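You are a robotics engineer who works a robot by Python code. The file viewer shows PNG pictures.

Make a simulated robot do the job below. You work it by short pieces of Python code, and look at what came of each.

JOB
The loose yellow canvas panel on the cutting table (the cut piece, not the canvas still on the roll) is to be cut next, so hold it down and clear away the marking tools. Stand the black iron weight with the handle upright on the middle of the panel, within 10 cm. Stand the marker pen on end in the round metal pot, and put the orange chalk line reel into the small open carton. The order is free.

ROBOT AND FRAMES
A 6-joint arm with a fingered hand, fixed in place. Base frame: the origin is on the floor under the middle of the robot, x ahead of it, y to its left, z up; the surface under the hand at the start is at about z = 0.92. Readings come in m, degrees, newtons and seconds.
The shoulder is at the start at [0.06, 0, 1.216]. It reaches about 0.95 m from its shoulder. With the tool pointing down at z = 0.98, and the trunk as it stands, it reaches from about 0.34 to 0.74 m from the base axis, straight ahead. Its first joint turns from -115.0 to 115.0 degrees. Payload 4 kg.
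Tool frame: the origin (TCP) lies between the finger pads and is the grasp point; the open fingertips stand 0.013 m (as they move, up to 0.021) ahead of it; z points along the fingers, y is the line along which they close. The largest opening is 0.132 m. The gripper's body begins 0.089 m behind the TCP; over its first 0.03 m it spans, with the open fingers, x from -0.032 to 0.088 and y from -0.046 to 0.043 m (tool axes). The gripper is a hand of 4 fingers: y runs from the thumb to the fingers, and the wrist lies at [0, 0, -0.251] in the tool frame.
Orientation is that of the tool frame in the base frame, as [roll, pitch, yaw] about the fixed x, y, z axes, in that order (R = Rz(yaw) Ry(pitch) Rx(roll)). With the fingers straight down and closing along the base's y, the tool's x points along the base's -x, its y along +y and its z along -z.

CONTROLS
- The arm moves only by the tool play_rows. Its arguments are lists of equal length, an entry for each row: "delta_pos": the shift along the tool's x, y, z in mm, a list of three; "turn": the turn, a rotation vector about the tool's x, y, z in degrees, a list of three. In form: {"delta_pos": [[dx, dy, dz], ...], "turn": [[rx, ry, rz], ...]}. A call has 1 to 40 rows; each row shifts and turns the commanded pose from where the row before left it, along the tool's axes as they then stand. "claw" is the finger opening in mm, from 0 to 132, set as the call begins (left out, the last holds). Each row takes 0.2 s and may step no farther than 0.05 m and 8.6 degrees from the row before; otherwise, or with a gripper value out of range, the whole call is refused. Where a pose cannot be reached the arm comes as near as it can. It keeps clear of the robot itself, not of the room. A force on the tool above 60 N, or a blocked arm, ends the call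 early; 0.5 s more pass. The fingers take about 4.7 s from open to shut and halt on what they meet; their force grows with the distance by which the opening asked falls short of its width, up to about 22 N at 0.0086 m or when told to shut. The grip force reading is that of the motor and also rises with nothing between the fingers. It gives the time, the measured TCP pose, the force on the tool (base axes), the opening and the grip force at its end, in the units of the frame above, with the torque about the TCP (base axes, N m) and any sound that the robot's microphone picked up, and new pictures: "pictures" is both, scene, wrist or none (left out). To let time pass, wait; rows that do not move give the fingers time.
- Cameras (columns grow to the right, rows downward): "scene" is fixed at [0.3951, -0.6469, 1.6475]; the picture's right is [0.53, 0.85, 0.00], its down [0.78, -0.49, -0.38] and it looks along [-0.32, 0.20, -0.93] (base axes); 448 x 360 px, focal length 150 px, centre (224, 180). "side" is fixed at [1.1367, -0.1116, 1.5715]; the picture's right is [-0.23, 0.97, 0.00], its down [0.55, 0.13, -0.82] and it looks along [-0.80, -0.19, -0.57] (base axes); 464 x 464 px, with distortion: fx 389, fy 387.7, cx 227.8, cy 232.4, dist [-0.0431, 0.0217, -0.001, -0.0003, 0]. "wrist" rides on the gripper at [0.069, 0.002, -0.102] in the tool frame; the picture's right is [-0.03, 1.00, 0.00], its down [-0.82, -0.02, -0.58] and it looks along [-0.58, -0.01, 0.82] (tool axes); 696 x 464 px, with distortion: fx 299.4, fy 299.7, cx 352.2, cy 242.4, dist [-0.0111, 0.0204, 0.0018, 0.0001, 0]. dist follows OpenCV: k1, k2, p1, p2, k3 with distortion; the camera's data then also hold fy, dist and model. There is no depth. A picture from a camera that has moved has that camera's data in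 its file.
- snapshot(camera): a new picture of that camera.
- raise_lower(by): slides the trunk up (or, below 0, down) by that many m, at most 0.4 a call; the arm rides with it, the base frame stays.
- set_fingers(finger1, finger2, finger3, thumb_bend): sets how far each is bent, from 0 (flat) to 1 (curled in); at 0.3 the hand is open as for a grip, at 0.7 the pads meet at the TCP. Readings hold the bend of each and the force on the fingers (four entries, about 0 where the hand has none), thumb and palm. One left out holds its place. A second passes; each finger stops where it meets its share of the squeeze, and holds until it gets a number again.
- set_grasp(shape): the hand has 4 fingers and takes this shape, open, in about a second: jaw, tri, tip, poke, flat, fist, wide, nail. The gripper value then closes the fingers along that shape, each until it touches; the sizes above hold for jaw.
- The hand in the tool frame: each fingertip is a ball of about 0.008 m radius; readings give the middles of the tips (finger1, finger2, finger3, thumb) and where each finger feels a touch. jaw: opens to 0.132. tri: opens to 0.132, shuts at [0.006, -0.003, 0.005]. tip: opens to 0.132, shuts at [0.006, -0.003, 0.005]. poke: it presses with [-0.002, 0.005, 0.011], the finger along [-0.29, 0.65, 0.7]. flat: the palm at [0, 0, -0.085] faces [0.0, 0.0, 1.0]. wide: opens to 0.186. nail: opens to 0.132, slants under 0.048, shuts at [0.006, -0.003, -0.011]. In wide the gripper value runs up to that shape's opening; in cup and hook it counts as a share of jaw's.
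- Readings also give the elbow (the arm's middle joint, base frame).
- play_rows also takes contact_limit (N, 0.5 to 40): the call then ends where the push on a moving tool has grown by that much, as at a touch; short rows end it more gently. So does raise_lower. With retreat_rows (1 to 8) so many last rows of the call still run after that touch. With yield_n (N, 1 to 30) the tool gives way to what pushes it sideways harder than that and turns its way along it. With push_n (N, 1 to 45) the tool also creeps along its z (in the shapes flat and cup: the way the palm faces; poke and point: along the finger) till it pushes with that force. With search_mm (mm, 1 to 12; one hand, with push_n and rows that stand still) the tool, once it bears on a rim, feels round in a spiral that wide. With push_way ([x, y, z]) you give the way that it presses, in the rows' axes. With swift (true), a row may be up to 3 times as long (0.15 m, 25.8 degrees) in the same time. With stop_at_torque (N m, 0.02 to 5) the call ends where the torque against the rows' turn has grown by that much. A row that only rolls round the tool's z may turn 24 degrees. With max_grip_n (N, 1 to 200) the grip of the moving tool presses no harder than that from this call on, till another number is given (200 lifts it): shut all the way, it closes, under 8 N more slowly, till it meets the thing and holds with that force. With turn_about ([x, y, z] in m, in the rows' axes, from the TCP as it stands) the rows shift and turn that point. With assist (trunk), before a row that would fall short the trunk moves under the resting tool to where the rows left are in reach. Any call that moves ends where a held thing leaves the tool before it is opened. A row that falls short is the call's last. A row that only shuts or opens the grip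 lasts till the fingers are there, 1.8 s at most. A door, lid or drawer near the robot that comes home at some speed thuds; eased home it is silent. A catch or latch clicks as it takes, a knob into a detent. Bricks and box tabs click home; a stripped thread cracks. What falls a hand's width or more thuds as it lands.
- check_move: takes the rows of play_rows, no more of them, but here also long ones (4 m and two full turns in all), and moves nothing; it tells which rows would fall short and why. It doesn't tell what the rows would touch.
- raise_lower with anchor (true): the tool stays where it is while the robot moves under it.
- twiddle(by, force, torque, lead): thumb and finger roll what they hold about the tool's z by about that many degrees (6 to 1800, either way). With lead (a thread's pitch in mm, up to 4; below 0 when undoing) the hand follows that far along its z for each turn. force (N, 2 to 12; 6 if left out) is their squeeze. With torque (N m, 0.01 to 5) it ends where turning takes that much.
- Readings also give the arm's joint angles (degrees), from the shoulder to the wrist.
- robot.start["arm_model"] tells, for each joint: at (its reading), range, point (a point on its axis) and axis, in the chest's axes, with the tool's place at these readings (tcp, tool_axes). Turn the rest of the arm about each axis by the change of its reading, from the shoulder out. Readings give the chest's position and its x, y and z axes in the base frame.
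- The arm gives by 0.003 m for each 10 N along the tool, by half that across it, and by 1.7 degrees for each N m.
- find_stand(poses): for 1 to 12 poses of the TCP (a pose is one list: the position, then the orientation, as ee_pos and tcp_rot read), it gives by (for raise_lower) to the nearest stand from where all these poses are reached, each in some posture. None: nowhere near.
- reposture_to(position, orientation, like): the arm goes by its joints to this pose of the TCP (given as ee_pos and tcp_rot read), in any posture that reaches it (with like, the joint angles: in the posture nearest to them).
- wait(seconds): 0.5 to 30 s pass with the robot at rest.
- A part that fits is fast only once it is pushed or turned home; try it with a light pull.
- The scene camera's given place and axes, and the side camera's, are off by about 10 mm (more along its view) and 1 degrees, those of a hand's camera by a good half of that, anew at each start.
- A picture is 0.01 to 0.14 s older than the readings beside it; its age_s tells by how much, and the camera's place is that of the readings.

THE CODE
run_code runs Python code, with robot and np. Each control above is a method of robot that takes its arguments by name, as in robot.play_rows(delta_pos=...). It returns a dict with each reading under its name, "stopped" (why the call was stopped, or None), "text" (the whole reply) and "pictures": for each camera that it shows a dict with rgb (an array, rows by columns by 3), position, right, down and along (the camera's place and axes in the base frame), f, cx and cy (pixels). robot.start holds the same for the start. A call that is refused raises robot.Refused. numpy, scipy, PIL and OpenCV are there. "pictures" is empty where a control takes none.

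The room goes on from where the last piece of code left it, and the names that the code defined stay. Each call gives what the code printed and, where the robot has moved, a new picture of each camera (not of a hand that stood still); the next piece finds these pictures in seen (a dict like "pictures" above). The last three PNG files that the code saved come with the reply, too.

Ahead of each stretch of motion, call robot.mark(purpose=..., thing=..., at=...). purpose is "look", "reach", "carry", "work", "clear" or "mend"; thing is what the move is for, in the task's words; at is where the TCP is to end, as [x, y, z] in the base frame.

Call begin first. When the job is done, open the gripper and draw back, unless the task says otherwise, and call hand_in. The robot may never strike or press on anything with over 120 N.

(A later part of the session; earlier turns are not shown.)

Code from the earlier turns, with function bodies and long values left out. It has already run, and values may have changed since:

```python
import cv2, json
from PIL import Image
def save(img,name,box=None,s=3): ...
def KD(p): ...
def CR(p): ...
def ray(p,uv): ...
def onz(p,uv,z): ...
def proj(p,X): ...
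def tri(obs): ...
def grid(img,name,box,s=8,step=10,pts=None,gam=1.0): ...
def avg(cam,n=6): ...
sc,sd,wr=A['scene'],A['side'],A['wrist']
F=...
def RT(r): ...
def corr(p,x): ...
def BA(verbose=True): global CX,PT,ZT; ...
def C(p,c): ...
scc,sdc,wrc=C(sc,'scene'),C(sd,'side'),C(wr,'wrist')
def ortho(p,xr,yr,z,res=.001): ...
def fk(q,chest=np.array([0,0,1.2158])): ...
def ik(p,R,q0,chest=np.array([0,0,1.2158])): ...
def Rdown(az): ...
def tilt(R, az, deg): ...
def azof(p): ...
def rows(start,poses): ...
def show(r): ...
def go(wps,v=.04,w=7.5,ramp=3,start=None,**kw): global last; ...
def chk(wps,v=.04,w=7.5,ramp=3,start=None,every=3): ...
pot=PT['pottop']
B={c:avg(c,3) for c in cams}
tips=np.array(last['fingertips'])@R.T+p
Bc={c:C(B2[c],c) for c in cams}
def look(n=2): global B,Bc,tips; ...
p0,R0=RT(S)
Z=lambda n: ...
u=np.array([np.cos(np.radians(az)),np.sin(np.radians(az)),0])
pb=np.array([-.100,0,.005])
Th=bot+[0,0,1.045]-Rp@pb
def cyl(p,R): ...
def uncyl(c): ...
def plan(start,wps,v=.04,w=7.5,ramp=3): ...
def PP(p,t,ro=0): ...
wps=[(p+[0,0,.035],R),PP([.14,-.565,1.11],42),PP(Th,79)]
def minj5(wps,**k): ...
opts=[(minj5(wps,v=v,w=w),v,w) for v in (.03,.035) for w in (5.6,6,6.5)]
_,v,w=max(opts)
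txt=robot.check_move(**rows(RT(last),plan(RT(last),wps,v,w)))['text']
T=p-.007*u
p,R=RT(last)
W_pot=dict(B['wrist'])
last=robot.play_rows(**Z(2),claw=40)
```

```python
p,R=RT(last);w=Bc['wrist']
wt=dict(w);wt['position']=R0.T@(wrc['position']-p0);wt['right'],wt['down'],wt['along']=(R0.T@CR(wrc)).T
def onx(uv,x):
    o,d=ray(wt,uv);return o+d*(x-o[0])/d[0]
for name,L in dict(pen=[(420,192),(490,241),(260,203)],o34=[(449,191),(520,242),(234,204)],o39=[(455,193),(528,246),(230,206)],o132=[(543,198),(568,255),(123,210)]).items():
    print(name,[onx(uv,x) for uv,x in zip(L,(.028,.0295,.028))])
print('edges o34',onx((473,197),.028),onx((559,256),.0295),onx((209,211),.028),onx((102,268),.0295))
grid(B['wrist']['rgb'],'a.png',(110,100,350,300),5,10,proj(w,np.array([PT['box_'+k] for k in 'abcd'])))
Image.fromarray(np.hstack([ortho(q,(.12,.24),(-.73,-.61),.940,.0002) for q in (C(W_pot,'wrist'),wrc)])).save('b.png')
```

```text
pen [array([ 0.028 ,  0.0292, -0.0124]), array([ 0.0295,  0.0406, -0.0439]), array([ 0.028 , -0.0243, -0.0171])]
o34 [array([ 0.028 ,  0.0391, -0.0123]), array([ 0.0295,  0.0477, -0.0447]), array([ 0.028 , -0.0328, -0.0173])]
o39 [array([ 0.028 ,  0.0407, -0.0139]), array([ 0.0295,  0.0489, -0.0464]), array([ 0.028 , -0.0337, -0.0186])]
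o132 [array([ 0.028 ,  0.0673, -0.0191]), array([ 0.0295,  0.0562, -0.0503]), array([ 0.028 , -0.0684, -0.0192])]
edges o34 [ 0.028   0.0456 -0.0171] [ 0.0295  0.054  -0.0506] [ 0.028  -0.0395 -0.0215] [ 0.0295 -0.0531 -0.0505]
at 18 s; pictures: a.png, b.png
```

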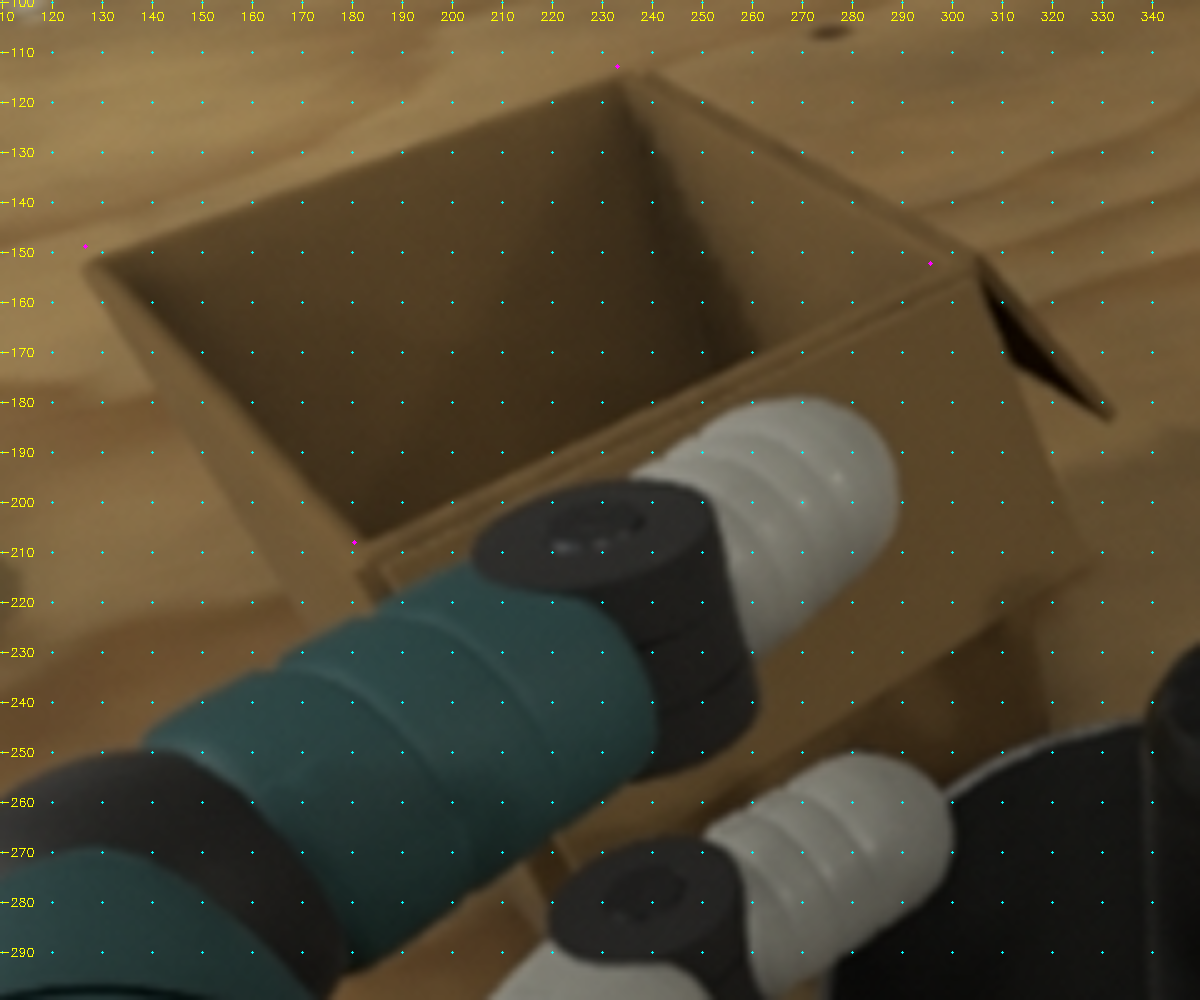

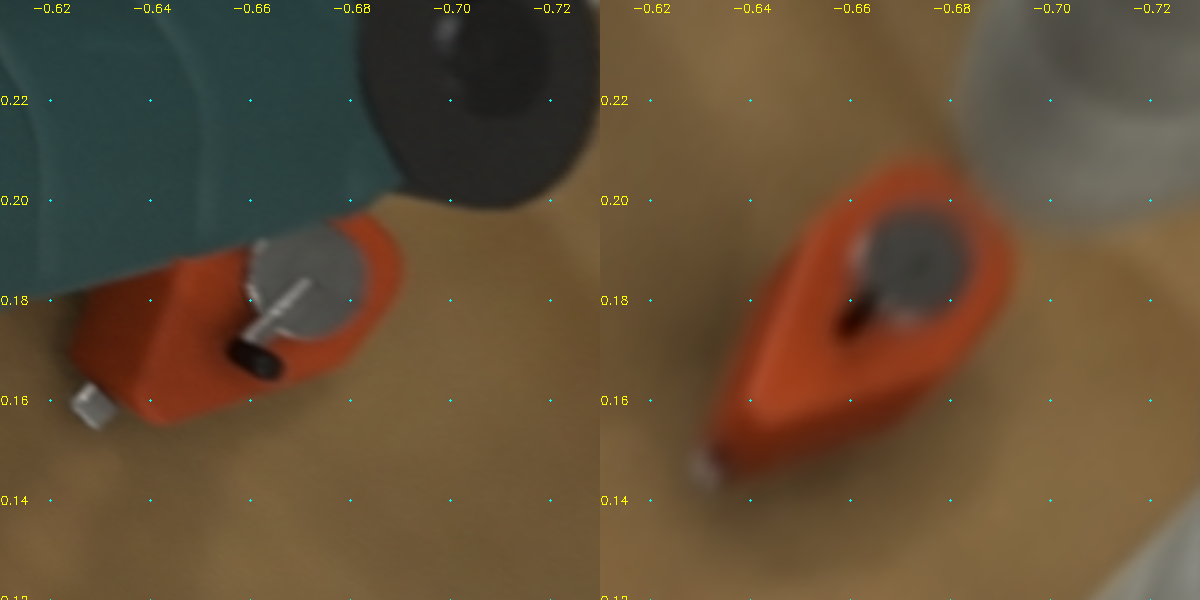

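```python
p,R=RT(last)
RG=np.array([.179,-.6657,.972]);raz=-49.5
wps=[PP(p+[0,0,.055],77),PP([.245,-.625,1.115],38,8),PP([.185,-.662,1.03],6,27),(RG,Rdown(raz))]
opts=[(minj5(wps,v=v,w=w),v,w) for v in (.03,.035) for w in (6.5,7,7.5)];print([(np.round(a,2),b,c) for a,b,c in opts])
_,v,w=max(opts)
txt=robot.check_move(**rows(RT(last),plan(RT(last),wps,v,w)))['text'];print(txt)
if txt.startswith('every row'):
    robot.mark(purpose='reach',thing='orange chalk line reel',at=[.179,-.666,.937])
    r=go(wps,v=v,w=w,claw=52)
    look();p,R=RT(last)
    Image.fromarray(ortho(Bc['wrist'],(.12,.24),(-.73,-.61),.940,.0002)).save('b.png')
```

```text
[(array([4.17, 0.45, 0.  ]), 0.03, 6.5), (array([2.1 , 0.45, 0.  ]), 0.03, 7), (array([4.52, 0.45, 0.  ]), 0.03, 7.5), (array([1.53, 0.44, 0.  ]), 0.035, 6.5), (array([5.07, 0.44, 0.  ]), 0.035, 7), (array([5.04, 0.44, 0.  ]), 0.035, 7.5)]
every row is in reach
fingertips at the last pose, as now bent (base frame): [[0.17, -0.697, 0.968], [0.146, -0.67, 0.968], [0.189, -0.633, 0.968], [0.212, -0.661, 0.967]]
rows 17
stopped None
clock 22.1
ee_pos [0.1778, -0.6632, 0.9735]
tcp_rot [179.9, 0.2, -49.1]
ft_force [-1.0, 0.2, 0.3]
moment [-0.03, -0.02, 0.01]
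width 0.0504
gripper_force 0.1
finger forces [0.1, 0.0, 0.1, 0.0, 0.0, 0.0]
fingertips [[0.0171, 0.0331, 0.0052], [-0.018, 0.0325, 0.0047], [-0.0182, -0.0335, 0.0057], [0.0183, -0.0336, 0.006]]
joint angles [79.8, 72.3, 0.0, 39.0, -0.2, 69.0, 59.3]
chest position [-0.0009, 0.0001, 1.2158]
joints allow a turn about the tool's z of [110.0, -230.0]
at 22 s; pictures: scene, wrist, side, b.png
```

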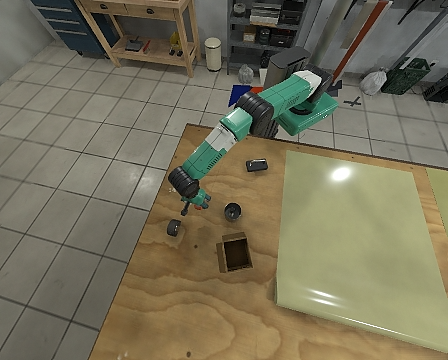

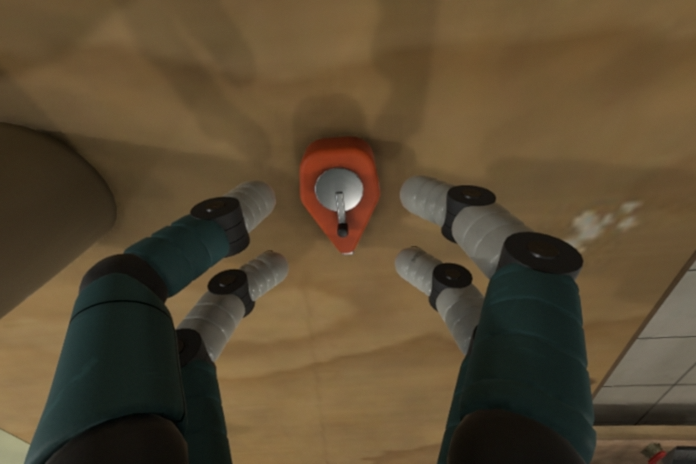

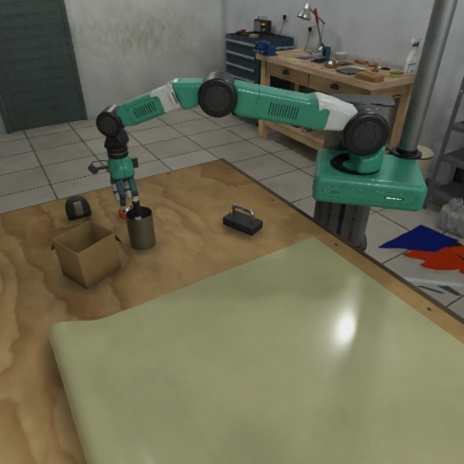

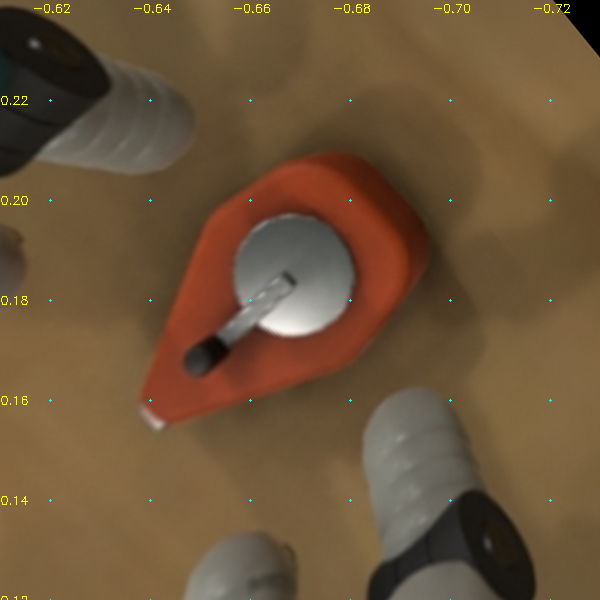

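```python
def RTc():  # tool pose at rest, from the wrist camera's nominal pose
    w=B['wrist'];Rc=CR(w)@(R0.T@CR(wr)).T;U,_,Vt=np.linalg.svd(Rc);Rc=U@Vt
    return w['position']-Rc@np.array([.069,.002,-.102]),Rc
print(RTc()[0],last['ee_pos'])
r=go([(np.array([.1803,-.6647,.937]),Rdown(-48.3))],v=.012,ramp=2)
look();p,R=RT(last)
im=ortho(Bc['wrist'],(.12,.24),(-.73,-.61),.936,.0002)
for t in tips:cv2.circle(im,(int((-.61-t[1])/.0002),int((.24-t[0])/.0002)),40,(255,0,255),1)
Image.fromarray(im).save('b.png')
```

```text
[ 0.1789 -0.6645  0.9727] [0.1778, -0.6632, 0.9735]
rows 6
stopped None
clock 23.7
ee_pos [0.1814, -0.6676, 0.9368]
tcp_rot [180.0, -0.2, -48.5]
ft_force [-0.5, 0.3, -0.3]
moment [0.0, 0.02, -0.02]
width 0.0504
gripper_force 0.0
finger forces [0.0, 0.0, 0.1, 0.0, 0.1, 0.1]
fingertips [[0.0171, 0.0331, 0.0052], [-0.018, 0.0325, 0.0047], [-0.0182, -0.0335, 0.0057], [0.0183, -0.0336, 0.006]]
joint angles [79.7, 76.0, 0.0, 37.6, 0.2, 66.3, 58.8]
chest position [-0.001, 0.0001, 1.2158]
joints allow a turn about the tool's z of [110.0, -230.0]
at 24 s; pictures: scene, wrist, side, b.png
```

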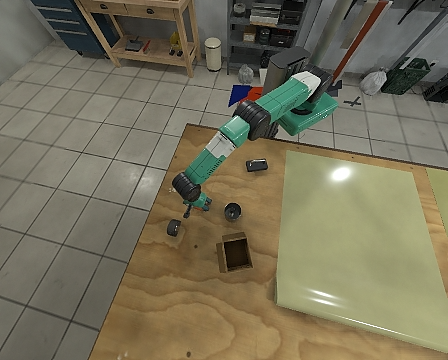

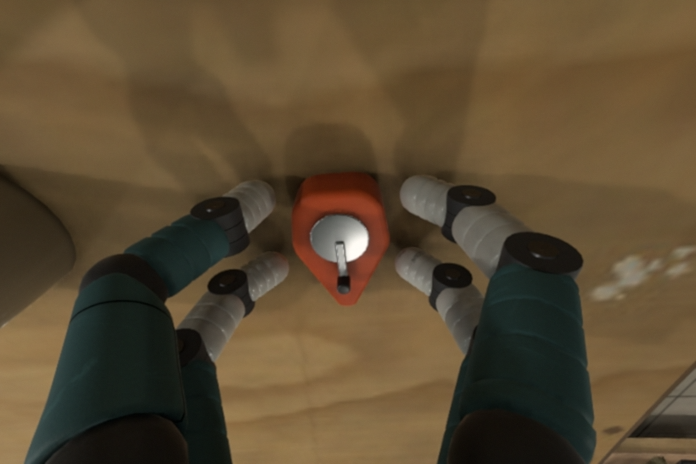

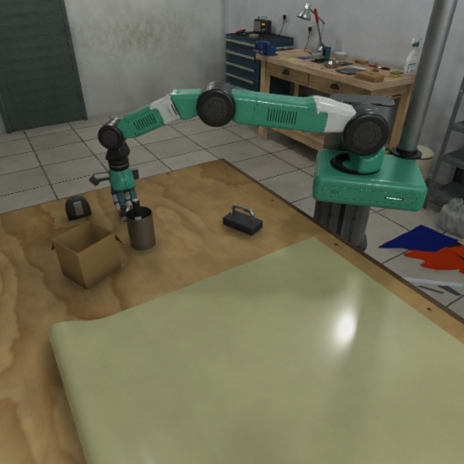

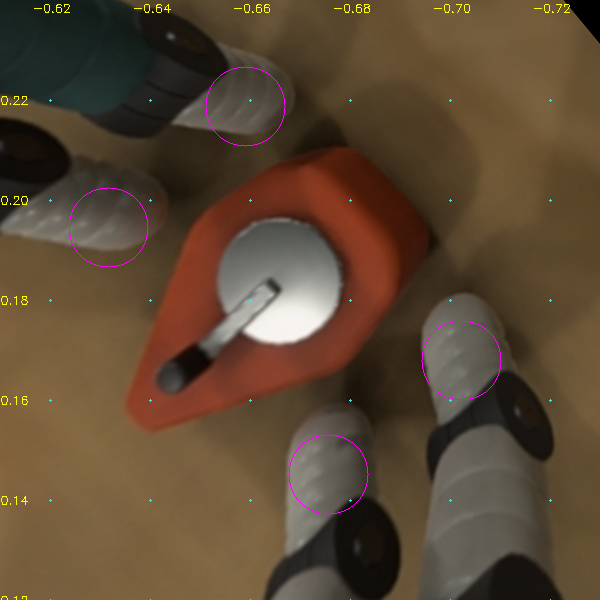

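```python
last=robot.play_rows(**Z(2),claw=0,max_grip_n=8);show(last)
```

```text
stopped None
clock 25.8
ee_pos [0.1814, -0.6675, 0.9367]
tcp_rot [180.0, -0.2, -48.5]
ft_force [0.4, 0.1, 0.0]
moment [0.0, -0.01, 0.0]
width 0.0303
gripper_force 6.1
finger forces [4.6, 4.9, 4.9, 0.0, 4.6, 0.0]
fingertips [[0.018, 0.0257, 0.005], [-0.0177, 0.0207, 0.0041], [-0.0176, -0.0178, 0.0045], [0.0187, -0.022, 0.005]]
joint angles [79.7, 75.9, 0.0, 37.7, 0.2, 66.3, 58.8]
chest position [-0.0009, 0.0001, 1.2158]
mean force [0.18, 0.08, 0.04]
touch [[0.0162, 0.0195, 0.0049], [-0.0158, 0.0156, 0.0048], [-0.0159, -0.0125, 0.0047], [0.0167, -0.0155, 0.0048]]
joints allow a turn about the tool's z of [110.0, -230.0]
at 26 s; pictures: scene, wrist, side
```

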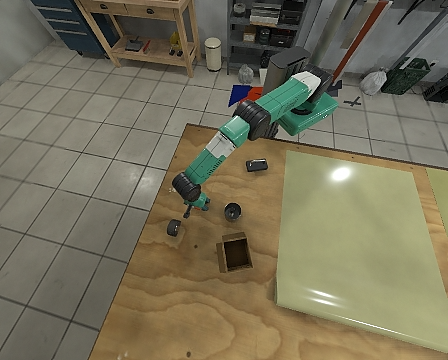

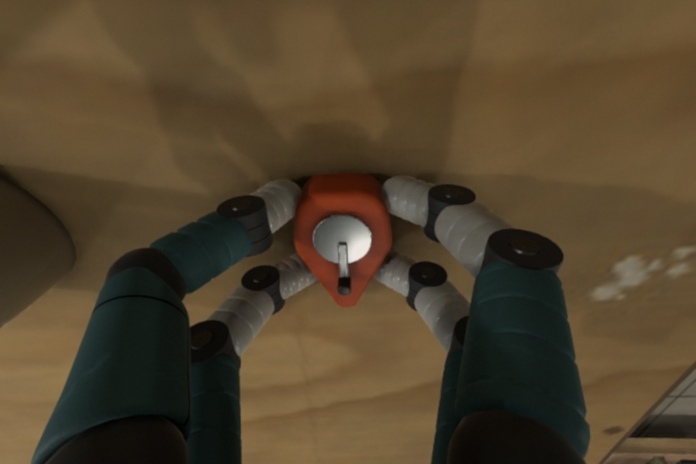

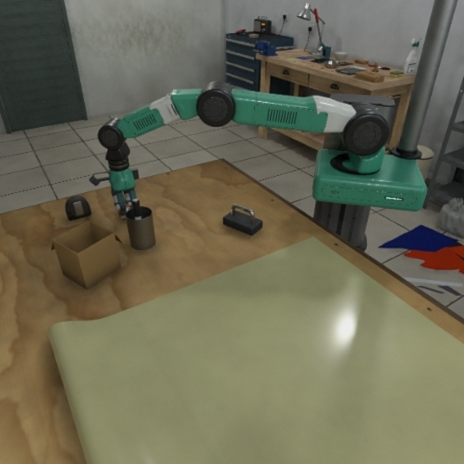

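```python
wp=C(W_pot,'wrist')
IN={}
for k,a,b,c_ in [('a',(298,151),(231.5,361.3),(89.5,222)),('b',(182.5,208),(273.5,369),(112.3,232.3)),('c',(130,152.5),(264.5,393.6),(77.7,252)),('d',(234,115.5),(222.7,386.3),(54,239.5))]:
    IN[k],e=tri([(wp,a),(wp,a),(wrc,b),(sdc,c_),(scc,F['box_'+k]['scene'])]);print(k,IN[k],np.array(e),onz(wp,a,1.027),onz(wrc,b,1.027))
Q=np.array([IN[k] for k in 'abcd']);print([np.linalg.norm(Q[i]-Q[i-1]) for i in range(4)],Q.mean(0),[np.degrees(np.arctan2(*(Q[i]-Q[i-1])[[1,0]])) for i in range(4)])
bc=Q.mean(0);baz=-23
def finger_pts(ys):  # ys: |tip y| of f1,f2,f3,thumb
    out=[]
    for (x,sg,th),y in zip([(.018,1,0),(-.018,1,0),(-.018,-1,0),(.018,-1,1)],ys):
        d=(y+.0135,-.0125,.0095) if not th else (y+.008,-.0175,.0105)
        m=(.0477+(y-.025)*.65,-.045,.0112) if not th else (.0465+(y-.025)*.65,-.046,.0125)
        J=np.array([(y,.005,.008),d,m,(.028,-.09,.0125)])
        for i in range(3):
            for s in np.linspace(0,1,7):
                q=J[i]*(1-s)+J[i+1]*s
                for dx in (-.004,.004):out.append((x+dx,sg*q[0],q[1],q[2]))
    return np.array(out)
reel=np.array([(x,y,z,0.001) for x,y in [(.026,.012),(.026,-.01),(0,.022),(0,-.019),(-.045,.005),(-.045,-.003)] for z in (-.003,.017)])
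def clear(p,R,pts,hl=.049,hw=.0435):
    X=pts[:,:3]@R.T+p-bc;a=np.radians(baz);s=X[:,0]*np.cos(a)+X[:,1]*np.sin(a);t=-X[:,0]*np.sin(a)+X[:,1]*np.cos(a)
    din=np.minimum(hl-abs(s),hw-abs(t));h=X[:,2]
    d=np.where(h>0,np.hypot(np.maximum(din,0),h),din);return (d-pts[:,3]).min()
from scipy.optimize import differential_evolution as DE
sh=np.array([.06,0,1.2158])
def mk(x):return bc+x[:3],tilt(Rdown(x[3]),x[4],x[5])
for name,ys in [('claw39',[.028]*4),('small',[.027,.022,.020,.025])]:
  pts=np.r_[finger_pts(ys),reel]
  for tr in [(10,25),(25,45),(45,70)]:
    def cost(x):
        p,R=mk(x);reach=np.linalg.norm(p-.251*R[:,2]-sh)
        return (p+R@[0,0,.007])[2]+20*max(0,.0015-clear(p,R,pts))+20*max(0,reach-.68)
    o=DE(cost,[(-.03,.03),(-.03,.03),(-.06,.03),(-140,10),(-110,-20),tr],seed=1,maxiter=150,popsize=12,tol=1e-6,polish=False)
    print(name,o.x,o.fun)
```

```text
a [ 0.3933 -0.6548  1.0288] [0.0017 0.0017 0.0043 0.002  0.0016] [ 0.3942 -0.6589  1.027 ] [ 0.4001 -0.6535  1.027 ]
b [ 0.4277 -0.5718  1.0286] [0.001  0.001  0.0019 0.0014 0.0021] [ 0.4283 -0.5718  1.027 ] [ 0.4305 -0.5745  1.027 ]
c [ 0.5224 -0.6107  1.0285] [0.0015 0.0015 0.0005 0.0026 0.0022] [ 0.5222 -0.6104  1.027 ] [ 0.5256 -0.6122  1.027 ]
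d [ 0.4871 -0.6965  1.0276] [0.001  0.001  0.0019 0.0009 0.0007] [ 0.4861 -0.6959  1.027 ] [ 0.4912 -0.6968  1.027 ]
[np.float64(0.10267313763863362), np.float64(0.08988553598154367), np.float64(0.102319486470659), np.float64(0.09283726332668651)] [ 0.4576 -0.6334  1.0284] [np.float64(156.01220394619438), np.float64(67.48282515076633), np.float64(-22.342458004247725), np.float64(-112.3235576200978)]
claw39 [   0.0067   -0.0074   -0.0011 -116.327   -44.7891   19.0909] 1.0206243348197275
claw39 [  -0.003    -0.0182    0.0021  -82.1819 -105.5016   31.4666] 1.0244869374174483
claw39 [  0.0116  -0.0241   0.0048 -73.259  -68.2406  45.3363] 1.0282822940313943
small [   0.0101   -0.0098   -0.0105 -110.6103  -45.7991   19.7205] 1.0112379802863665
small [   0.0051   -0.0086   -0.0093 -100.3643  -97.5365   25.0868] 1.0126845268300586
small [  -0.0049   -0.0237   -0.0012  -94.8154 -109.4896   45.0304] 1.0222163718205912
at 26 s; pictures: none, as the robot has not moved
```

```python
p,R=RT(last)
Rb=tilt(Rdown(-112),-48,18.5)
Tb=bc+[.008,-.008,-.010]
Hb=Tb-Rb[:,2]*.02+[0,0,.04]
wps=[(p+[0,0,.04],R),(np.array([.27,-.665,1.085]),tilt(Rdown(-75),-60,7)),(Hb,Rb)]
chk(wps,v=.035,w=6.5,every=2)
```

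```text
0 [ 0.1814 -0.6675  0.9449] [80. 75.  0. 37.  0. 67. 59.] 0.0 wrist [ 0.181 -0.667  1.196]
2 [ 0.1821 -0.6675  0.9858] [80. 72.  0. 37.  0. 71. 59.] 0.0 wrist [ 0.181 -0.667  1.237]
4 [ 0.2102 -0.6676  1.044 ] [78. 68.  0. 36.  1. 74. 70.] 0.0 wrist [ 0.205 -0.659  1.295]
6 [ 0.2496 -0.6663  1.0791] [75. 65.  0. 36.  1. 74. 85.] 0.0 wrist [ 0.238 -0.646  1.329]
8 [ 0.2958 -0.6632  1.085 ] [ 71.  63.   0.  39.   2.  70. 100.] 0.0 wrist [ 0.277 -0.63   1.333]
10 [ 0.351  -0.6577  1.0842] [ 67.  64.   0.  38.   2.  66. 115.] 0.0 wrist [ 0.322 -0.613  1.33 ]
12 [ 0.4136 -0.6477  1.0813] [ 62.  65.   0.  36.   3.  63. 131.] 0.0 wrist [ 0.372 -0.594  1.323]
14 [ 0.4535 -0.6387  1.0781] [ 59.  66.   0.  34.   4.  61. 140.] 0.0 wrist [ 0.402 -0.58   1.317]
15 [ 0.4614 -0.6367  1.0773] [ 59.  67.   0.  34.   4.  61. 142.] 0.0 wrist [ 0.408 -0.578  1.315]
every row is in reach
fingertips at the last pose, as now bent (base frame): [[0.434, -0.645, 1.068], [0.451, -0.614, 1.064], [0.485, -0.627, 1.075], [0.475, -0.662, 1.081]]
at 26 s; pictures: scene, wrist, side
```

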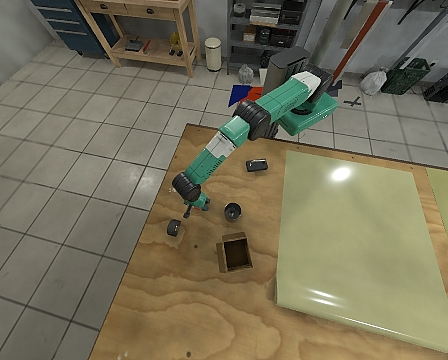

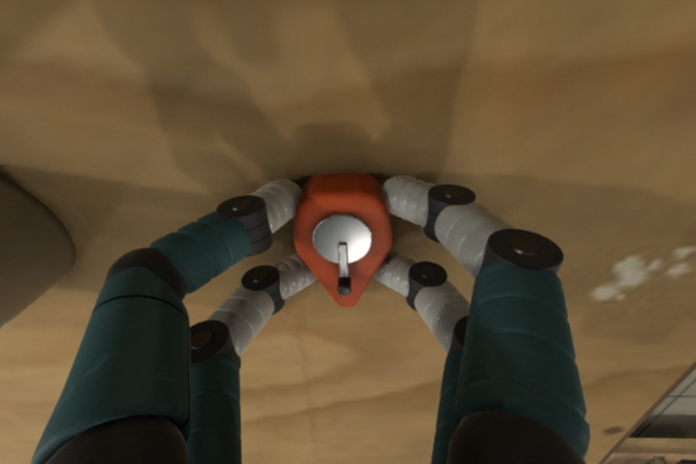

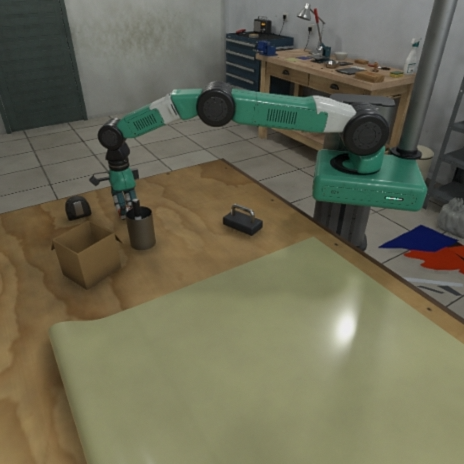

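```python
robot.mark(purpose='carry',thing='orange chalk line reel',at=Tb.round(4).tolist())
r=go(wps,v=.035,w=6.5)
look();p,R=RT(last);print(RTc()[0])
grid(B['wrist']['rgb'],'a.png',(180,20,520,340),3,20,proj(Bc['wrist'],Q),gam=.8)
grid(B['side']['rgb'],'b.png',(30,160,170,300),7,10,proj(Bc['side'],np.r_[Q,tips]))
im=ortho(Bc['wrist'],(.37,.55),(-.72,-.54),1.0284,.0002)
for t in Q:cv2.circle(im,(int((-.54-t[1])/.0002),int((.55-t[0])/.0002)),4,(255,0,255),1)
Image.fromarray(im).save('c.png')
```

```text
rows 16
stopped None
clock 29.5
ee_pos [0.4615, -0.6344, 1.076]
tcp_rot [-162.9, -7.9, -113.2]
ft_force [-0.4, 0.2, -0.2]
moment [0.03, -0.01, 0.02]
width 0.0279
gripper_force 7.9
finger forces [7.3, 7.1, 6.5, 0.1, 7.2, 0.0]
fingertips [[0.018, 0.0257, 0.005], [-0.0175, 0.0202, 0.0046], [-0.0176, -0.0178, 0.0045], [0.0192, -0.0206, 0.0045]]
joint angles [58.9, 65.9, 0.0, 36.1, 4.2, 59.7, 141.5]
chest position [-0.0011, 0.0002, 1.2158]
touch [[0.0167, 0.0204, 0.0048], [-0.016, 0.0146, 0.0058], [-0.0155, -0.0124, 0.0049], [0.0165, -0.0165, 0.0056]]
joints allow a turn about the tool's z of [30.0, -310.0]
[ 0.4614 -0.6355  1.0763]
at 30 s; pictures: scene, wrist, side, a.png, b.png, c.png
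```

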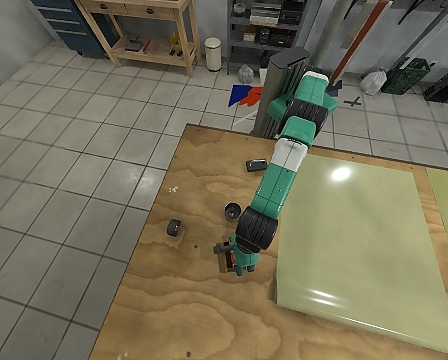

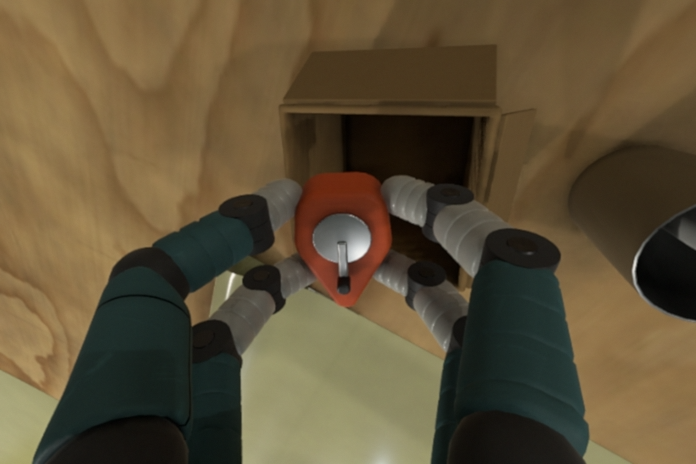

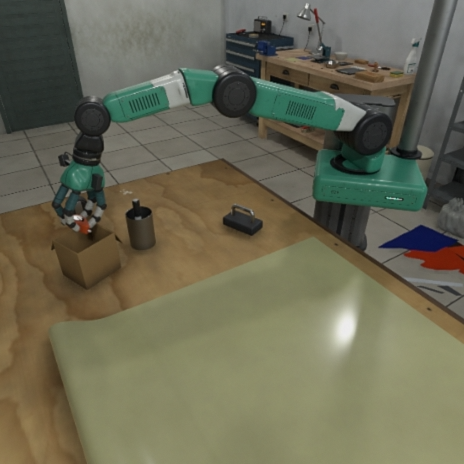

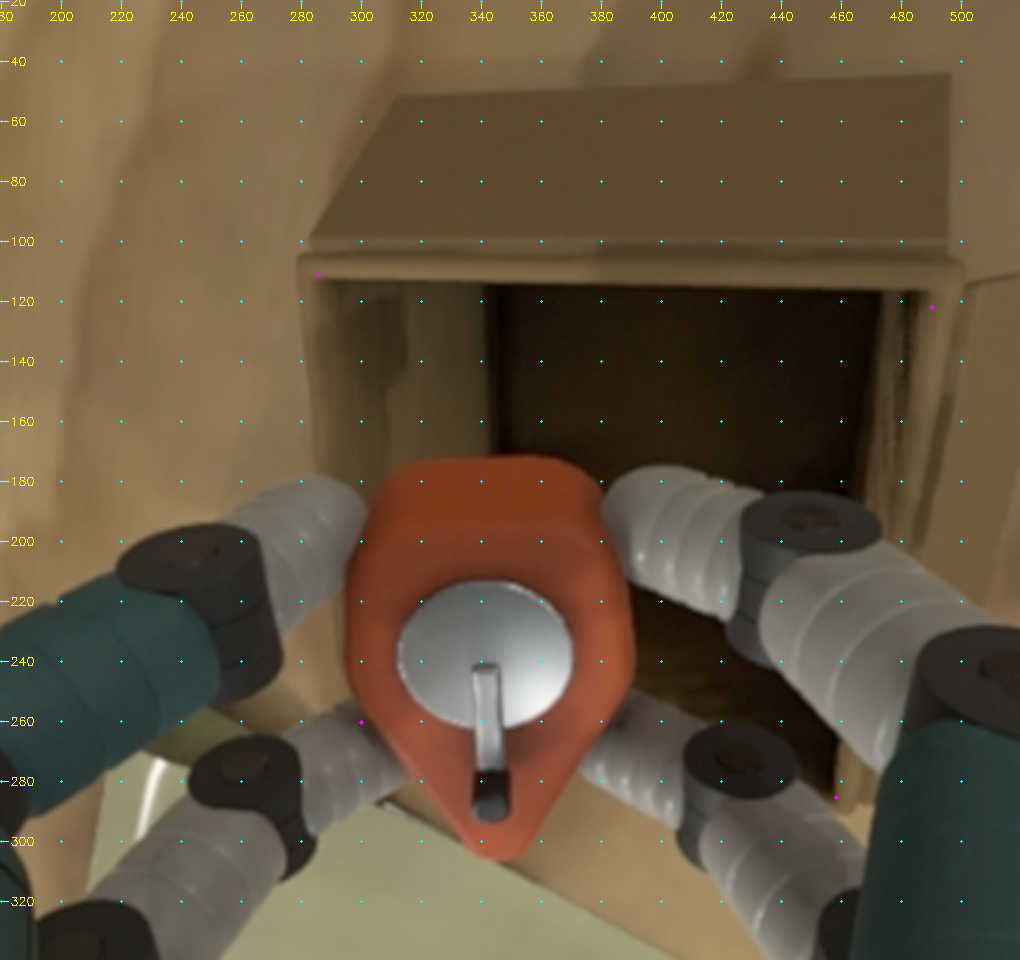

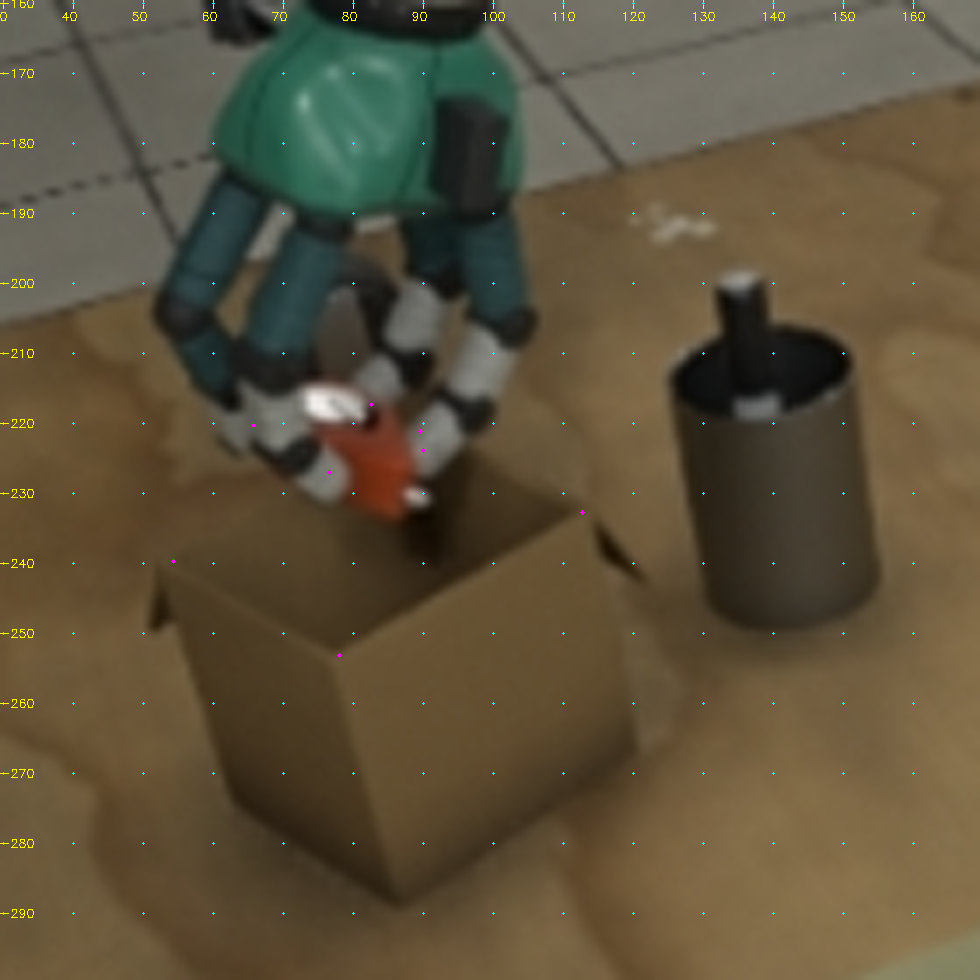

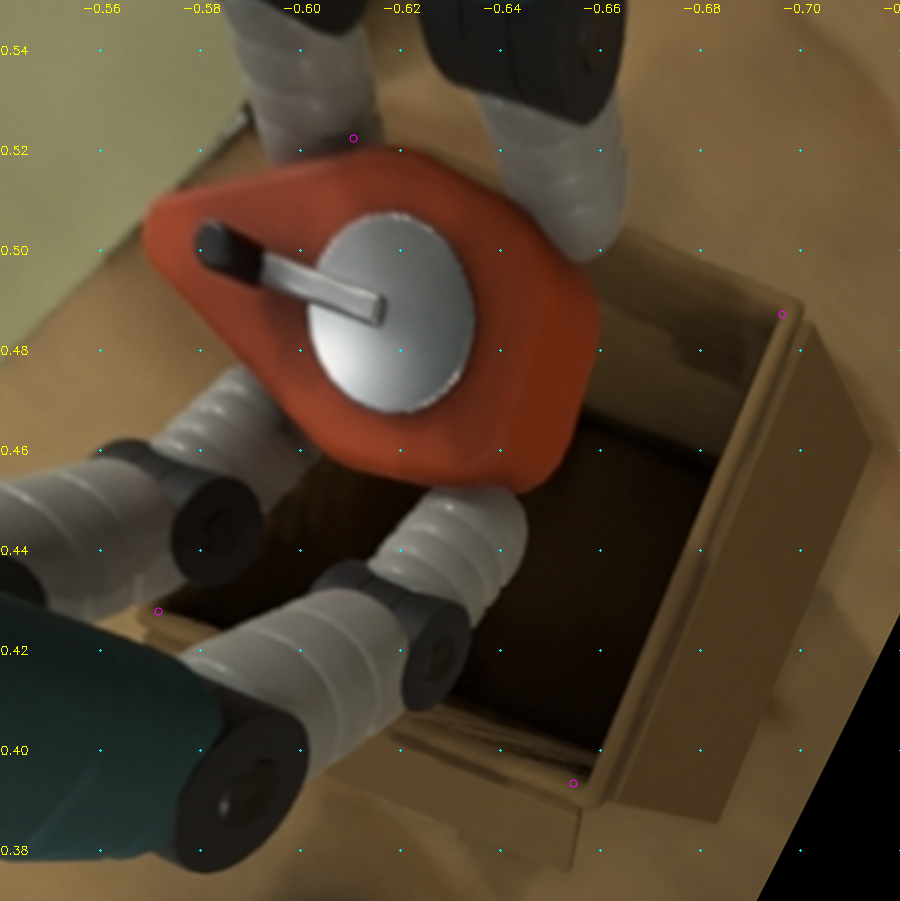

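```python
baz=-22.7;bc=np.array([.4576,-.6337,1.0284])
pc,Rc=RTc()
pts=np.r_[finger_pts([.0275]*4),reel]
o=DE(lambda x:x[2]+20*max(0,.001-clear(bc+x,Rc,pts,.0507,.042)),[(-.03,.03),(-.03,.03),(-.06,.03)],seed=1,tol=1e-7,polish=False);print(o.x,o.fun)
Tb=bc+o.x
held=np.r_[finger_pts([.0257,.0202,.0178,.021]),reel]
mid=Tb-Rc[:,2]*.012+[0,0,.01]
ps=plan((pc,Rc),[(mid,Rc),(Tb,Rc)],v=.005,ramp=1)
cl=[round(clear(a,b,held,.0507,.045),4) for a,b in ps];print(cl)
if min(cl)>.0015:
    robot.mark(purpose='carry',thing='orange chalk line reel',at=Tb.round(4).tolist())
    last=robot.play_rows(**rows((pc,Rc),ps),contact_limit=2.5);show(last)
    look();print(RTc()[0]-bc)
    grid(B['side']['rgb'],'b.png',(30,160,170,300),7,10,proj(Bc['side'],np.r_[Q]))
```

```text
[ 0.0075 -0.0091 -0.0054] -0.0053996083212641734
[np.float64(0.021), np.float64(0.0164), np.float64(0.0119), np.float64(0.0079), np.float64(0.0052), np.float64(0.0051), np.float64(0.0055), np.float64(0.006), np.float64(0.0042), np.float64(0.004), np.float64(0.0043), np.float64(0.0045)]
stopped None
clock 32.5
ee_pos [0.4662, -0.6429, 1.0245]
tcp_rot [-163.4, -7.9, -113.1]
ft_force [-0.9, 0.3, -0.5]
moment [0.02, 0.0, 0.04]
width 0.0285
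gripper_force 8.5
finger forces [7.4, 7.3, 6.6, 0.0, 7.6, 0.0]
fingertips [[0.018, 0.0257, 0.005], [-0.0179, 0.0219, 0.0047], [-0.0176, -0.0178, 0.0045], [0.0192, -0.0206, 0.0045]]
joint angles [58.9, 72.2, 0.0, 31.7, 4.0, 58.2, 141.5]
chest position [-0.0009, 0.0002, 1.2158]
touch [[0.0167, 0.0195, 0.0048], [-0.0161, 0.0161, 0.0048], [-0.0162, -0.012, 0.0047], [0.0171, -0.0169, 0.0047]]
joints allow a turn about the tool's z of [30.0, -310.0]
[ 0.0085 -0.0091 -0.0052]
at 32 s; pictures: scene, wrist, side, b.png
```

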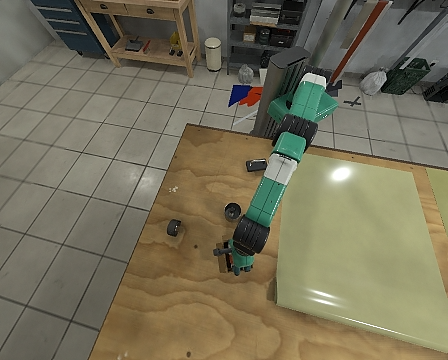

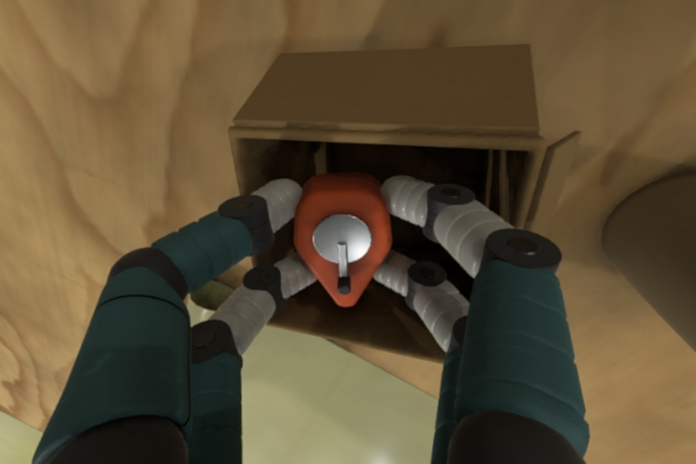

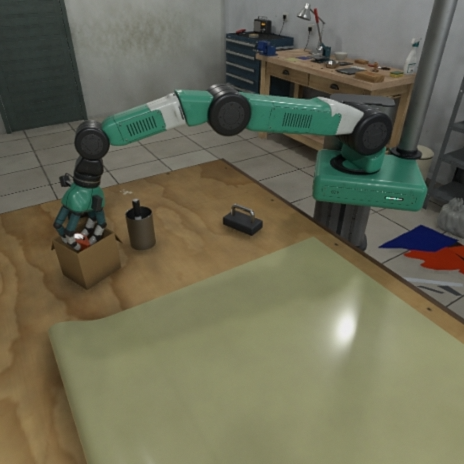

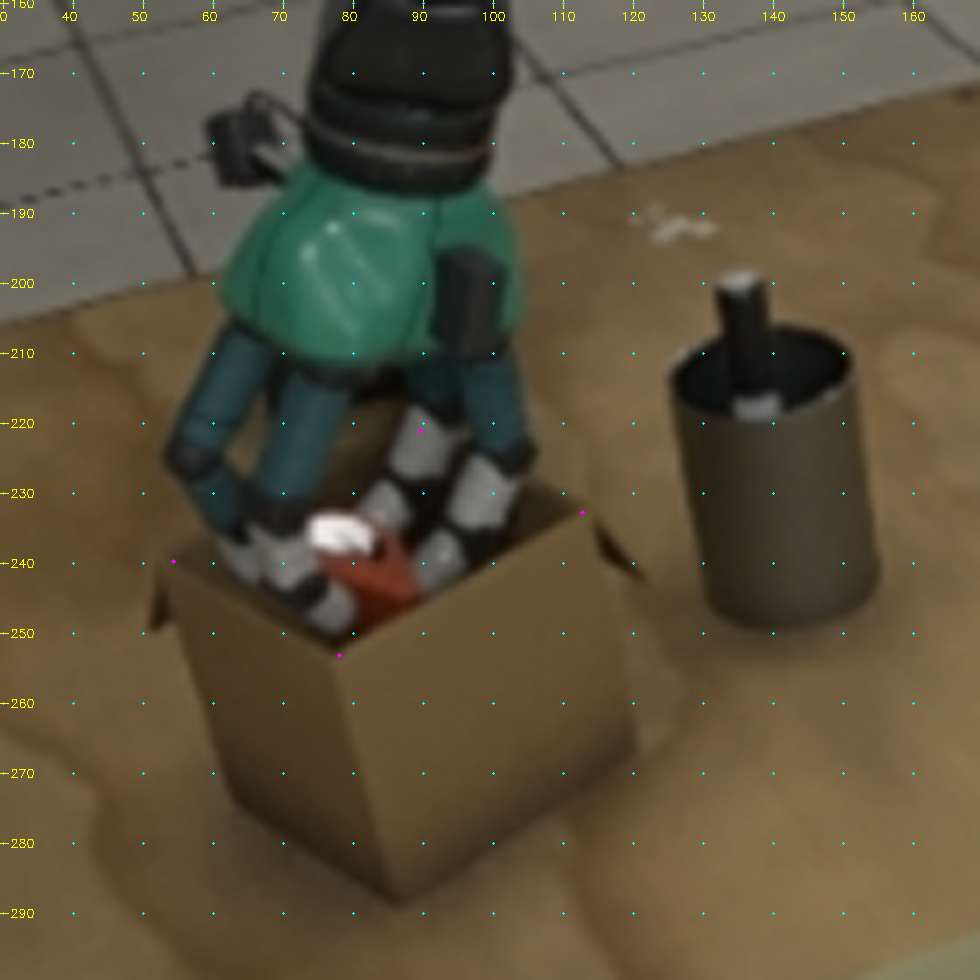

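```python
print(last['bend'])
pc,Rc=RTc()
for name,ys in [('held',[.0257,.021,.0178,.021]),('far',[.0257,.021,.0235,.027]),('both',[.0285,.0235,.0205,.024]),('37',[.0265]*4)]:
    pts=np.r_[finger_pts(ys),reel]
    o=DE(lambda x:x[2]+20*max(0,.001-clear(bc+x,Rc,pts,.0507,.043)),[(-.03,.03),(-.03,.03),(-.06,.03)],seed=1,tol=1e-7,polish=False);print(name,o.x,'now',clear(pc,Rc,pts,.0507,.045))
fp=finger_pts([.0257,.021,.0178,.021])
kn=fp.reshape(4,3,7,2,4)[:,:,0,:,:3].mean(2).reshape(-1,3)
grid(B['wrist']['rgb'],'a.png',(140,90,600,400),3,20,proj(Bc['wrist'],np.r_[Q,(kn+[.01,0,0])@Rc.T+pc]),gam=.6)
grid(B['side']['rgb'],'b.png',(40,200,130,270),12,10,proj(Bc['side'],np.r_[Q,kn@Rc.T+pc]),gam=.7)
```

```text
[0.6, 0.63, 0.65, 0.61]
held [ 0.0093 -0.0126 -0.0177] now 0.003999267029237114
far [ 0.0059 -0.0119 -0.0129] now 0.003038934665620243
both [ 0.0096 -0.0097 -0.0127] now 0.003962465649058056
37 [ 0.0072 -0.0093 -0.0075] now 0.0007622572646009997
at 32 s; pictures: a.png, b.png
```

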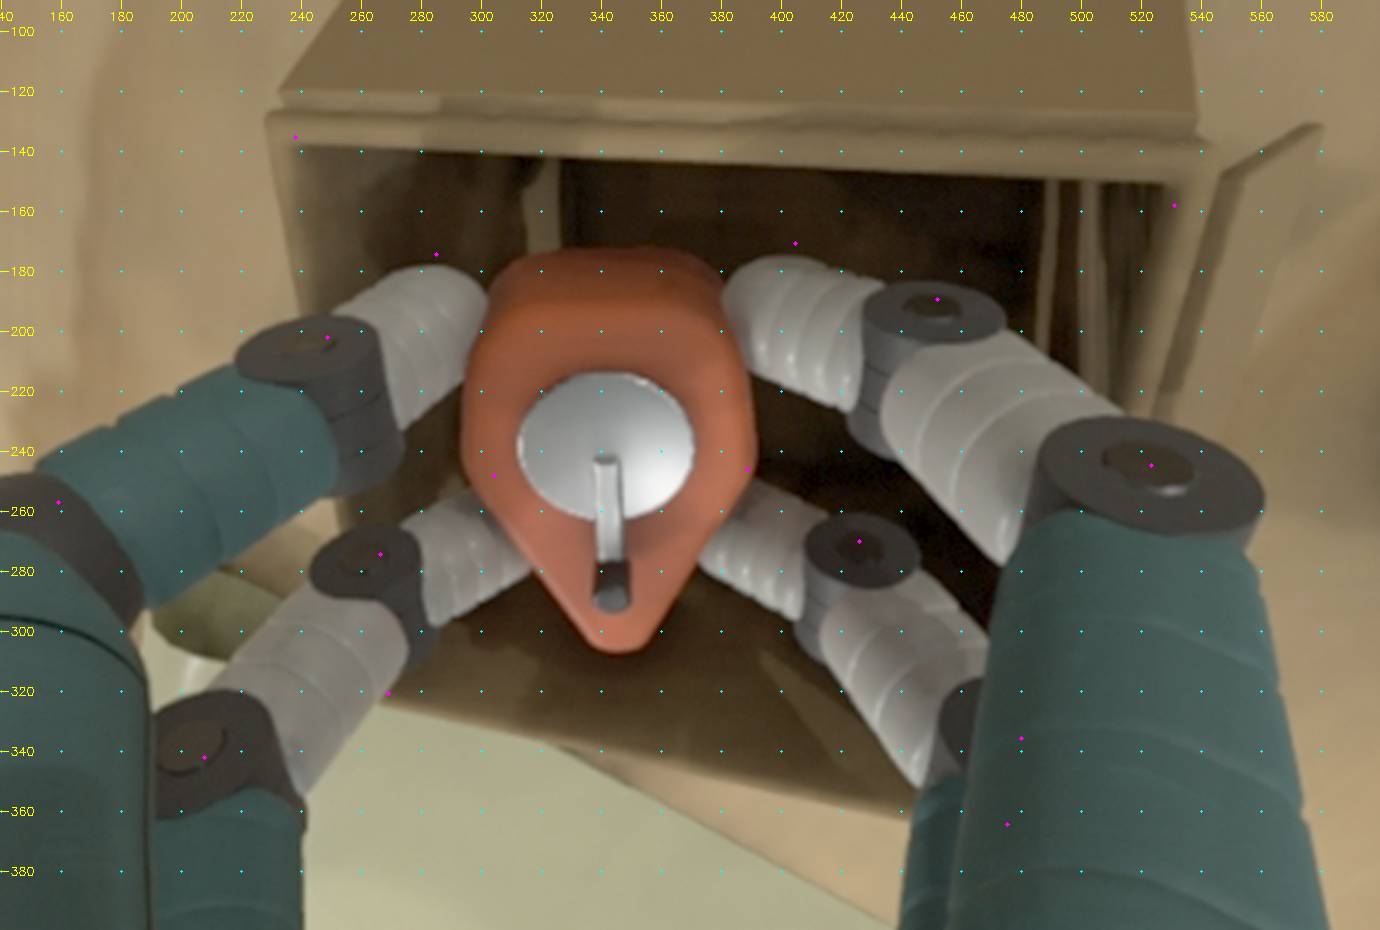

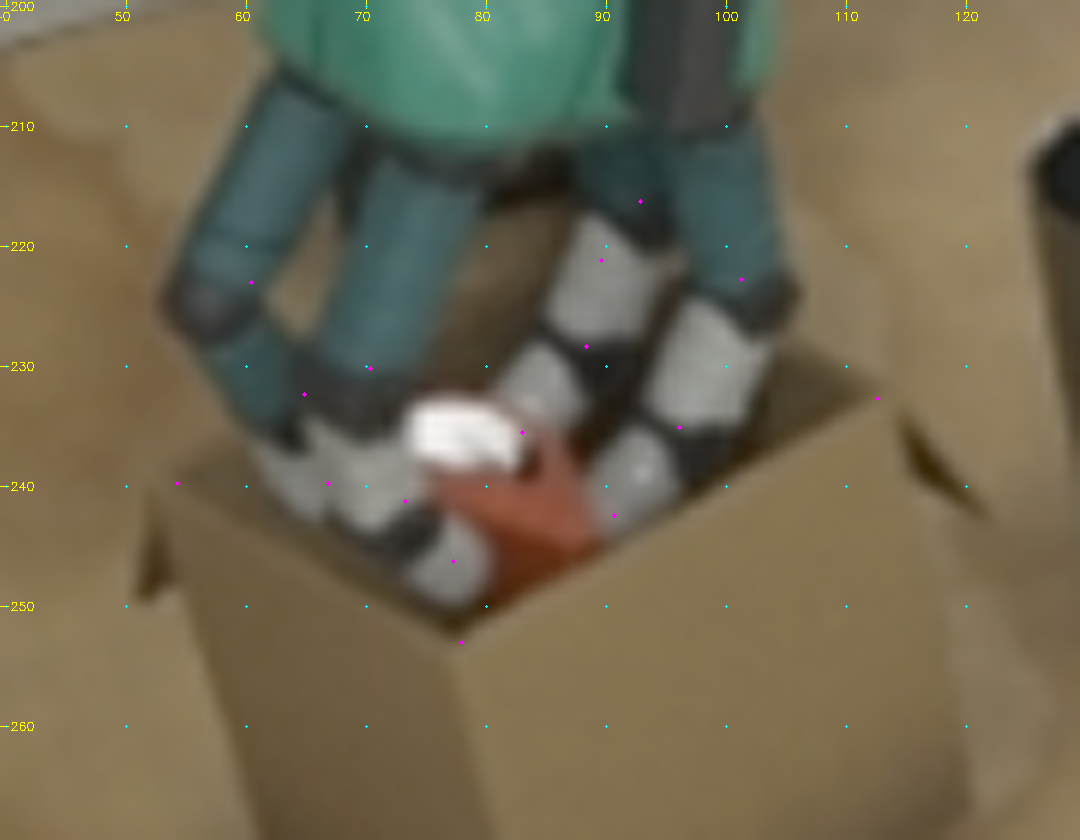

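```python
T2=bc+[.009,-.010,-.0125]
robot.mark(purpose='carry',thing='orange chalk line reel',at=T2.round(4).tolist())
last=robot.play_rows(**rows((pc,Rc),plan((pc,Rc),[(T2,Rc)],v=.003,ramp=0)),contact_limit=2.5);show(last)
robot.mark(purpose='clear',thing='orange chalk line reel',at=T2.round(4).tolist())
last=robot.set_fingers(finger1=.578,finger2=.605,finger3=.622,thumb_bend=.592);print(last['text'])
look();print(RTc()[0]-bc)
grid(B['side']['rgb'],'b.png',(30,160,170,300),7,10,proj(Bc['side'],np.r_[Q]))
```

```text
stopped None
clock 33.6
ee_pos [0.465, -0.6457, 1.0162]
tcp_rot [-163.4, -7.9, -113.1]
ft_force [0.6, 0.3, -0.4]
moment [0.01, 0.01, -0.01]
width 0.0285
gripper_force 8.1
finger forces [7.0, 7.6, 6.6, 0.0, 8.0, 0.0]
fingertips [[0.018, 0.0257, 0.005], [-0.0179, 0.0219, 0.0047], [-0.0176, -0.0178, 0.0045], [0.018, -0.0205, 0.0047]]
joint angles [59.0, 73.4, 0.0, 30.5, 4.0, 58.3, 141.4]
chest position [-0.0008, 0.0, 1.2158]
touch [[0.017, 0.0194, 0.0053], [-0.0158, 0.0158, 0.0054], [-0.0161, -0.0116, 0.0053], [0.0165, -0.0157, 0.0051]]
joints allow a turn about the tool's z of [30.0, -310.0]
clock: 34.7
ee_pos: [0.4656, -0.6449, 1.0175]
tcp_rot: [-163.4, -7.9, -113.1]
ft_force: [-0.2, 1.1, 0.4]
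mean force: [-0.2, 0.11, -0.09]
moment: [0.01, -0.04, 0.0]
width: 0.0382
gripper_force: 0.6
shape: fingers
bend: [0.58, 0.6, 0.63, 0.59]
finger forces: [0.0, 0.0, 0.6, 0.1, 0.0, 0.0]
fingertips: [[0.0179, 0.0277, 0.0055], [-0.0177, 0.0238, 0.0053], [-0.0179, -0.0194, 0.0048], [0.018, -0.0249, 0.0048]]
touch: [-, -, [-0.0192, -0.0424, -0.0037], -]
joint angles: [59.0, 73.3, 0.0, 30.6, 4.1, 58.2, 141.3]
elbow: [0.258, -0.33, 1.2912]
trunk travel left (down, up): [-0.923, 0.067]
chest position: [-0.001, 0.0001, 1.2158]
chest axes: [[1.0, 0.0, 0.0001], [0.0, 1.0, 0.0], [-0.0001, 0.0, 1.0]]
[ 0.0082 -0.0124 -0.0112]
at 35 s; pictures: scene, wrist, side, b.png
```

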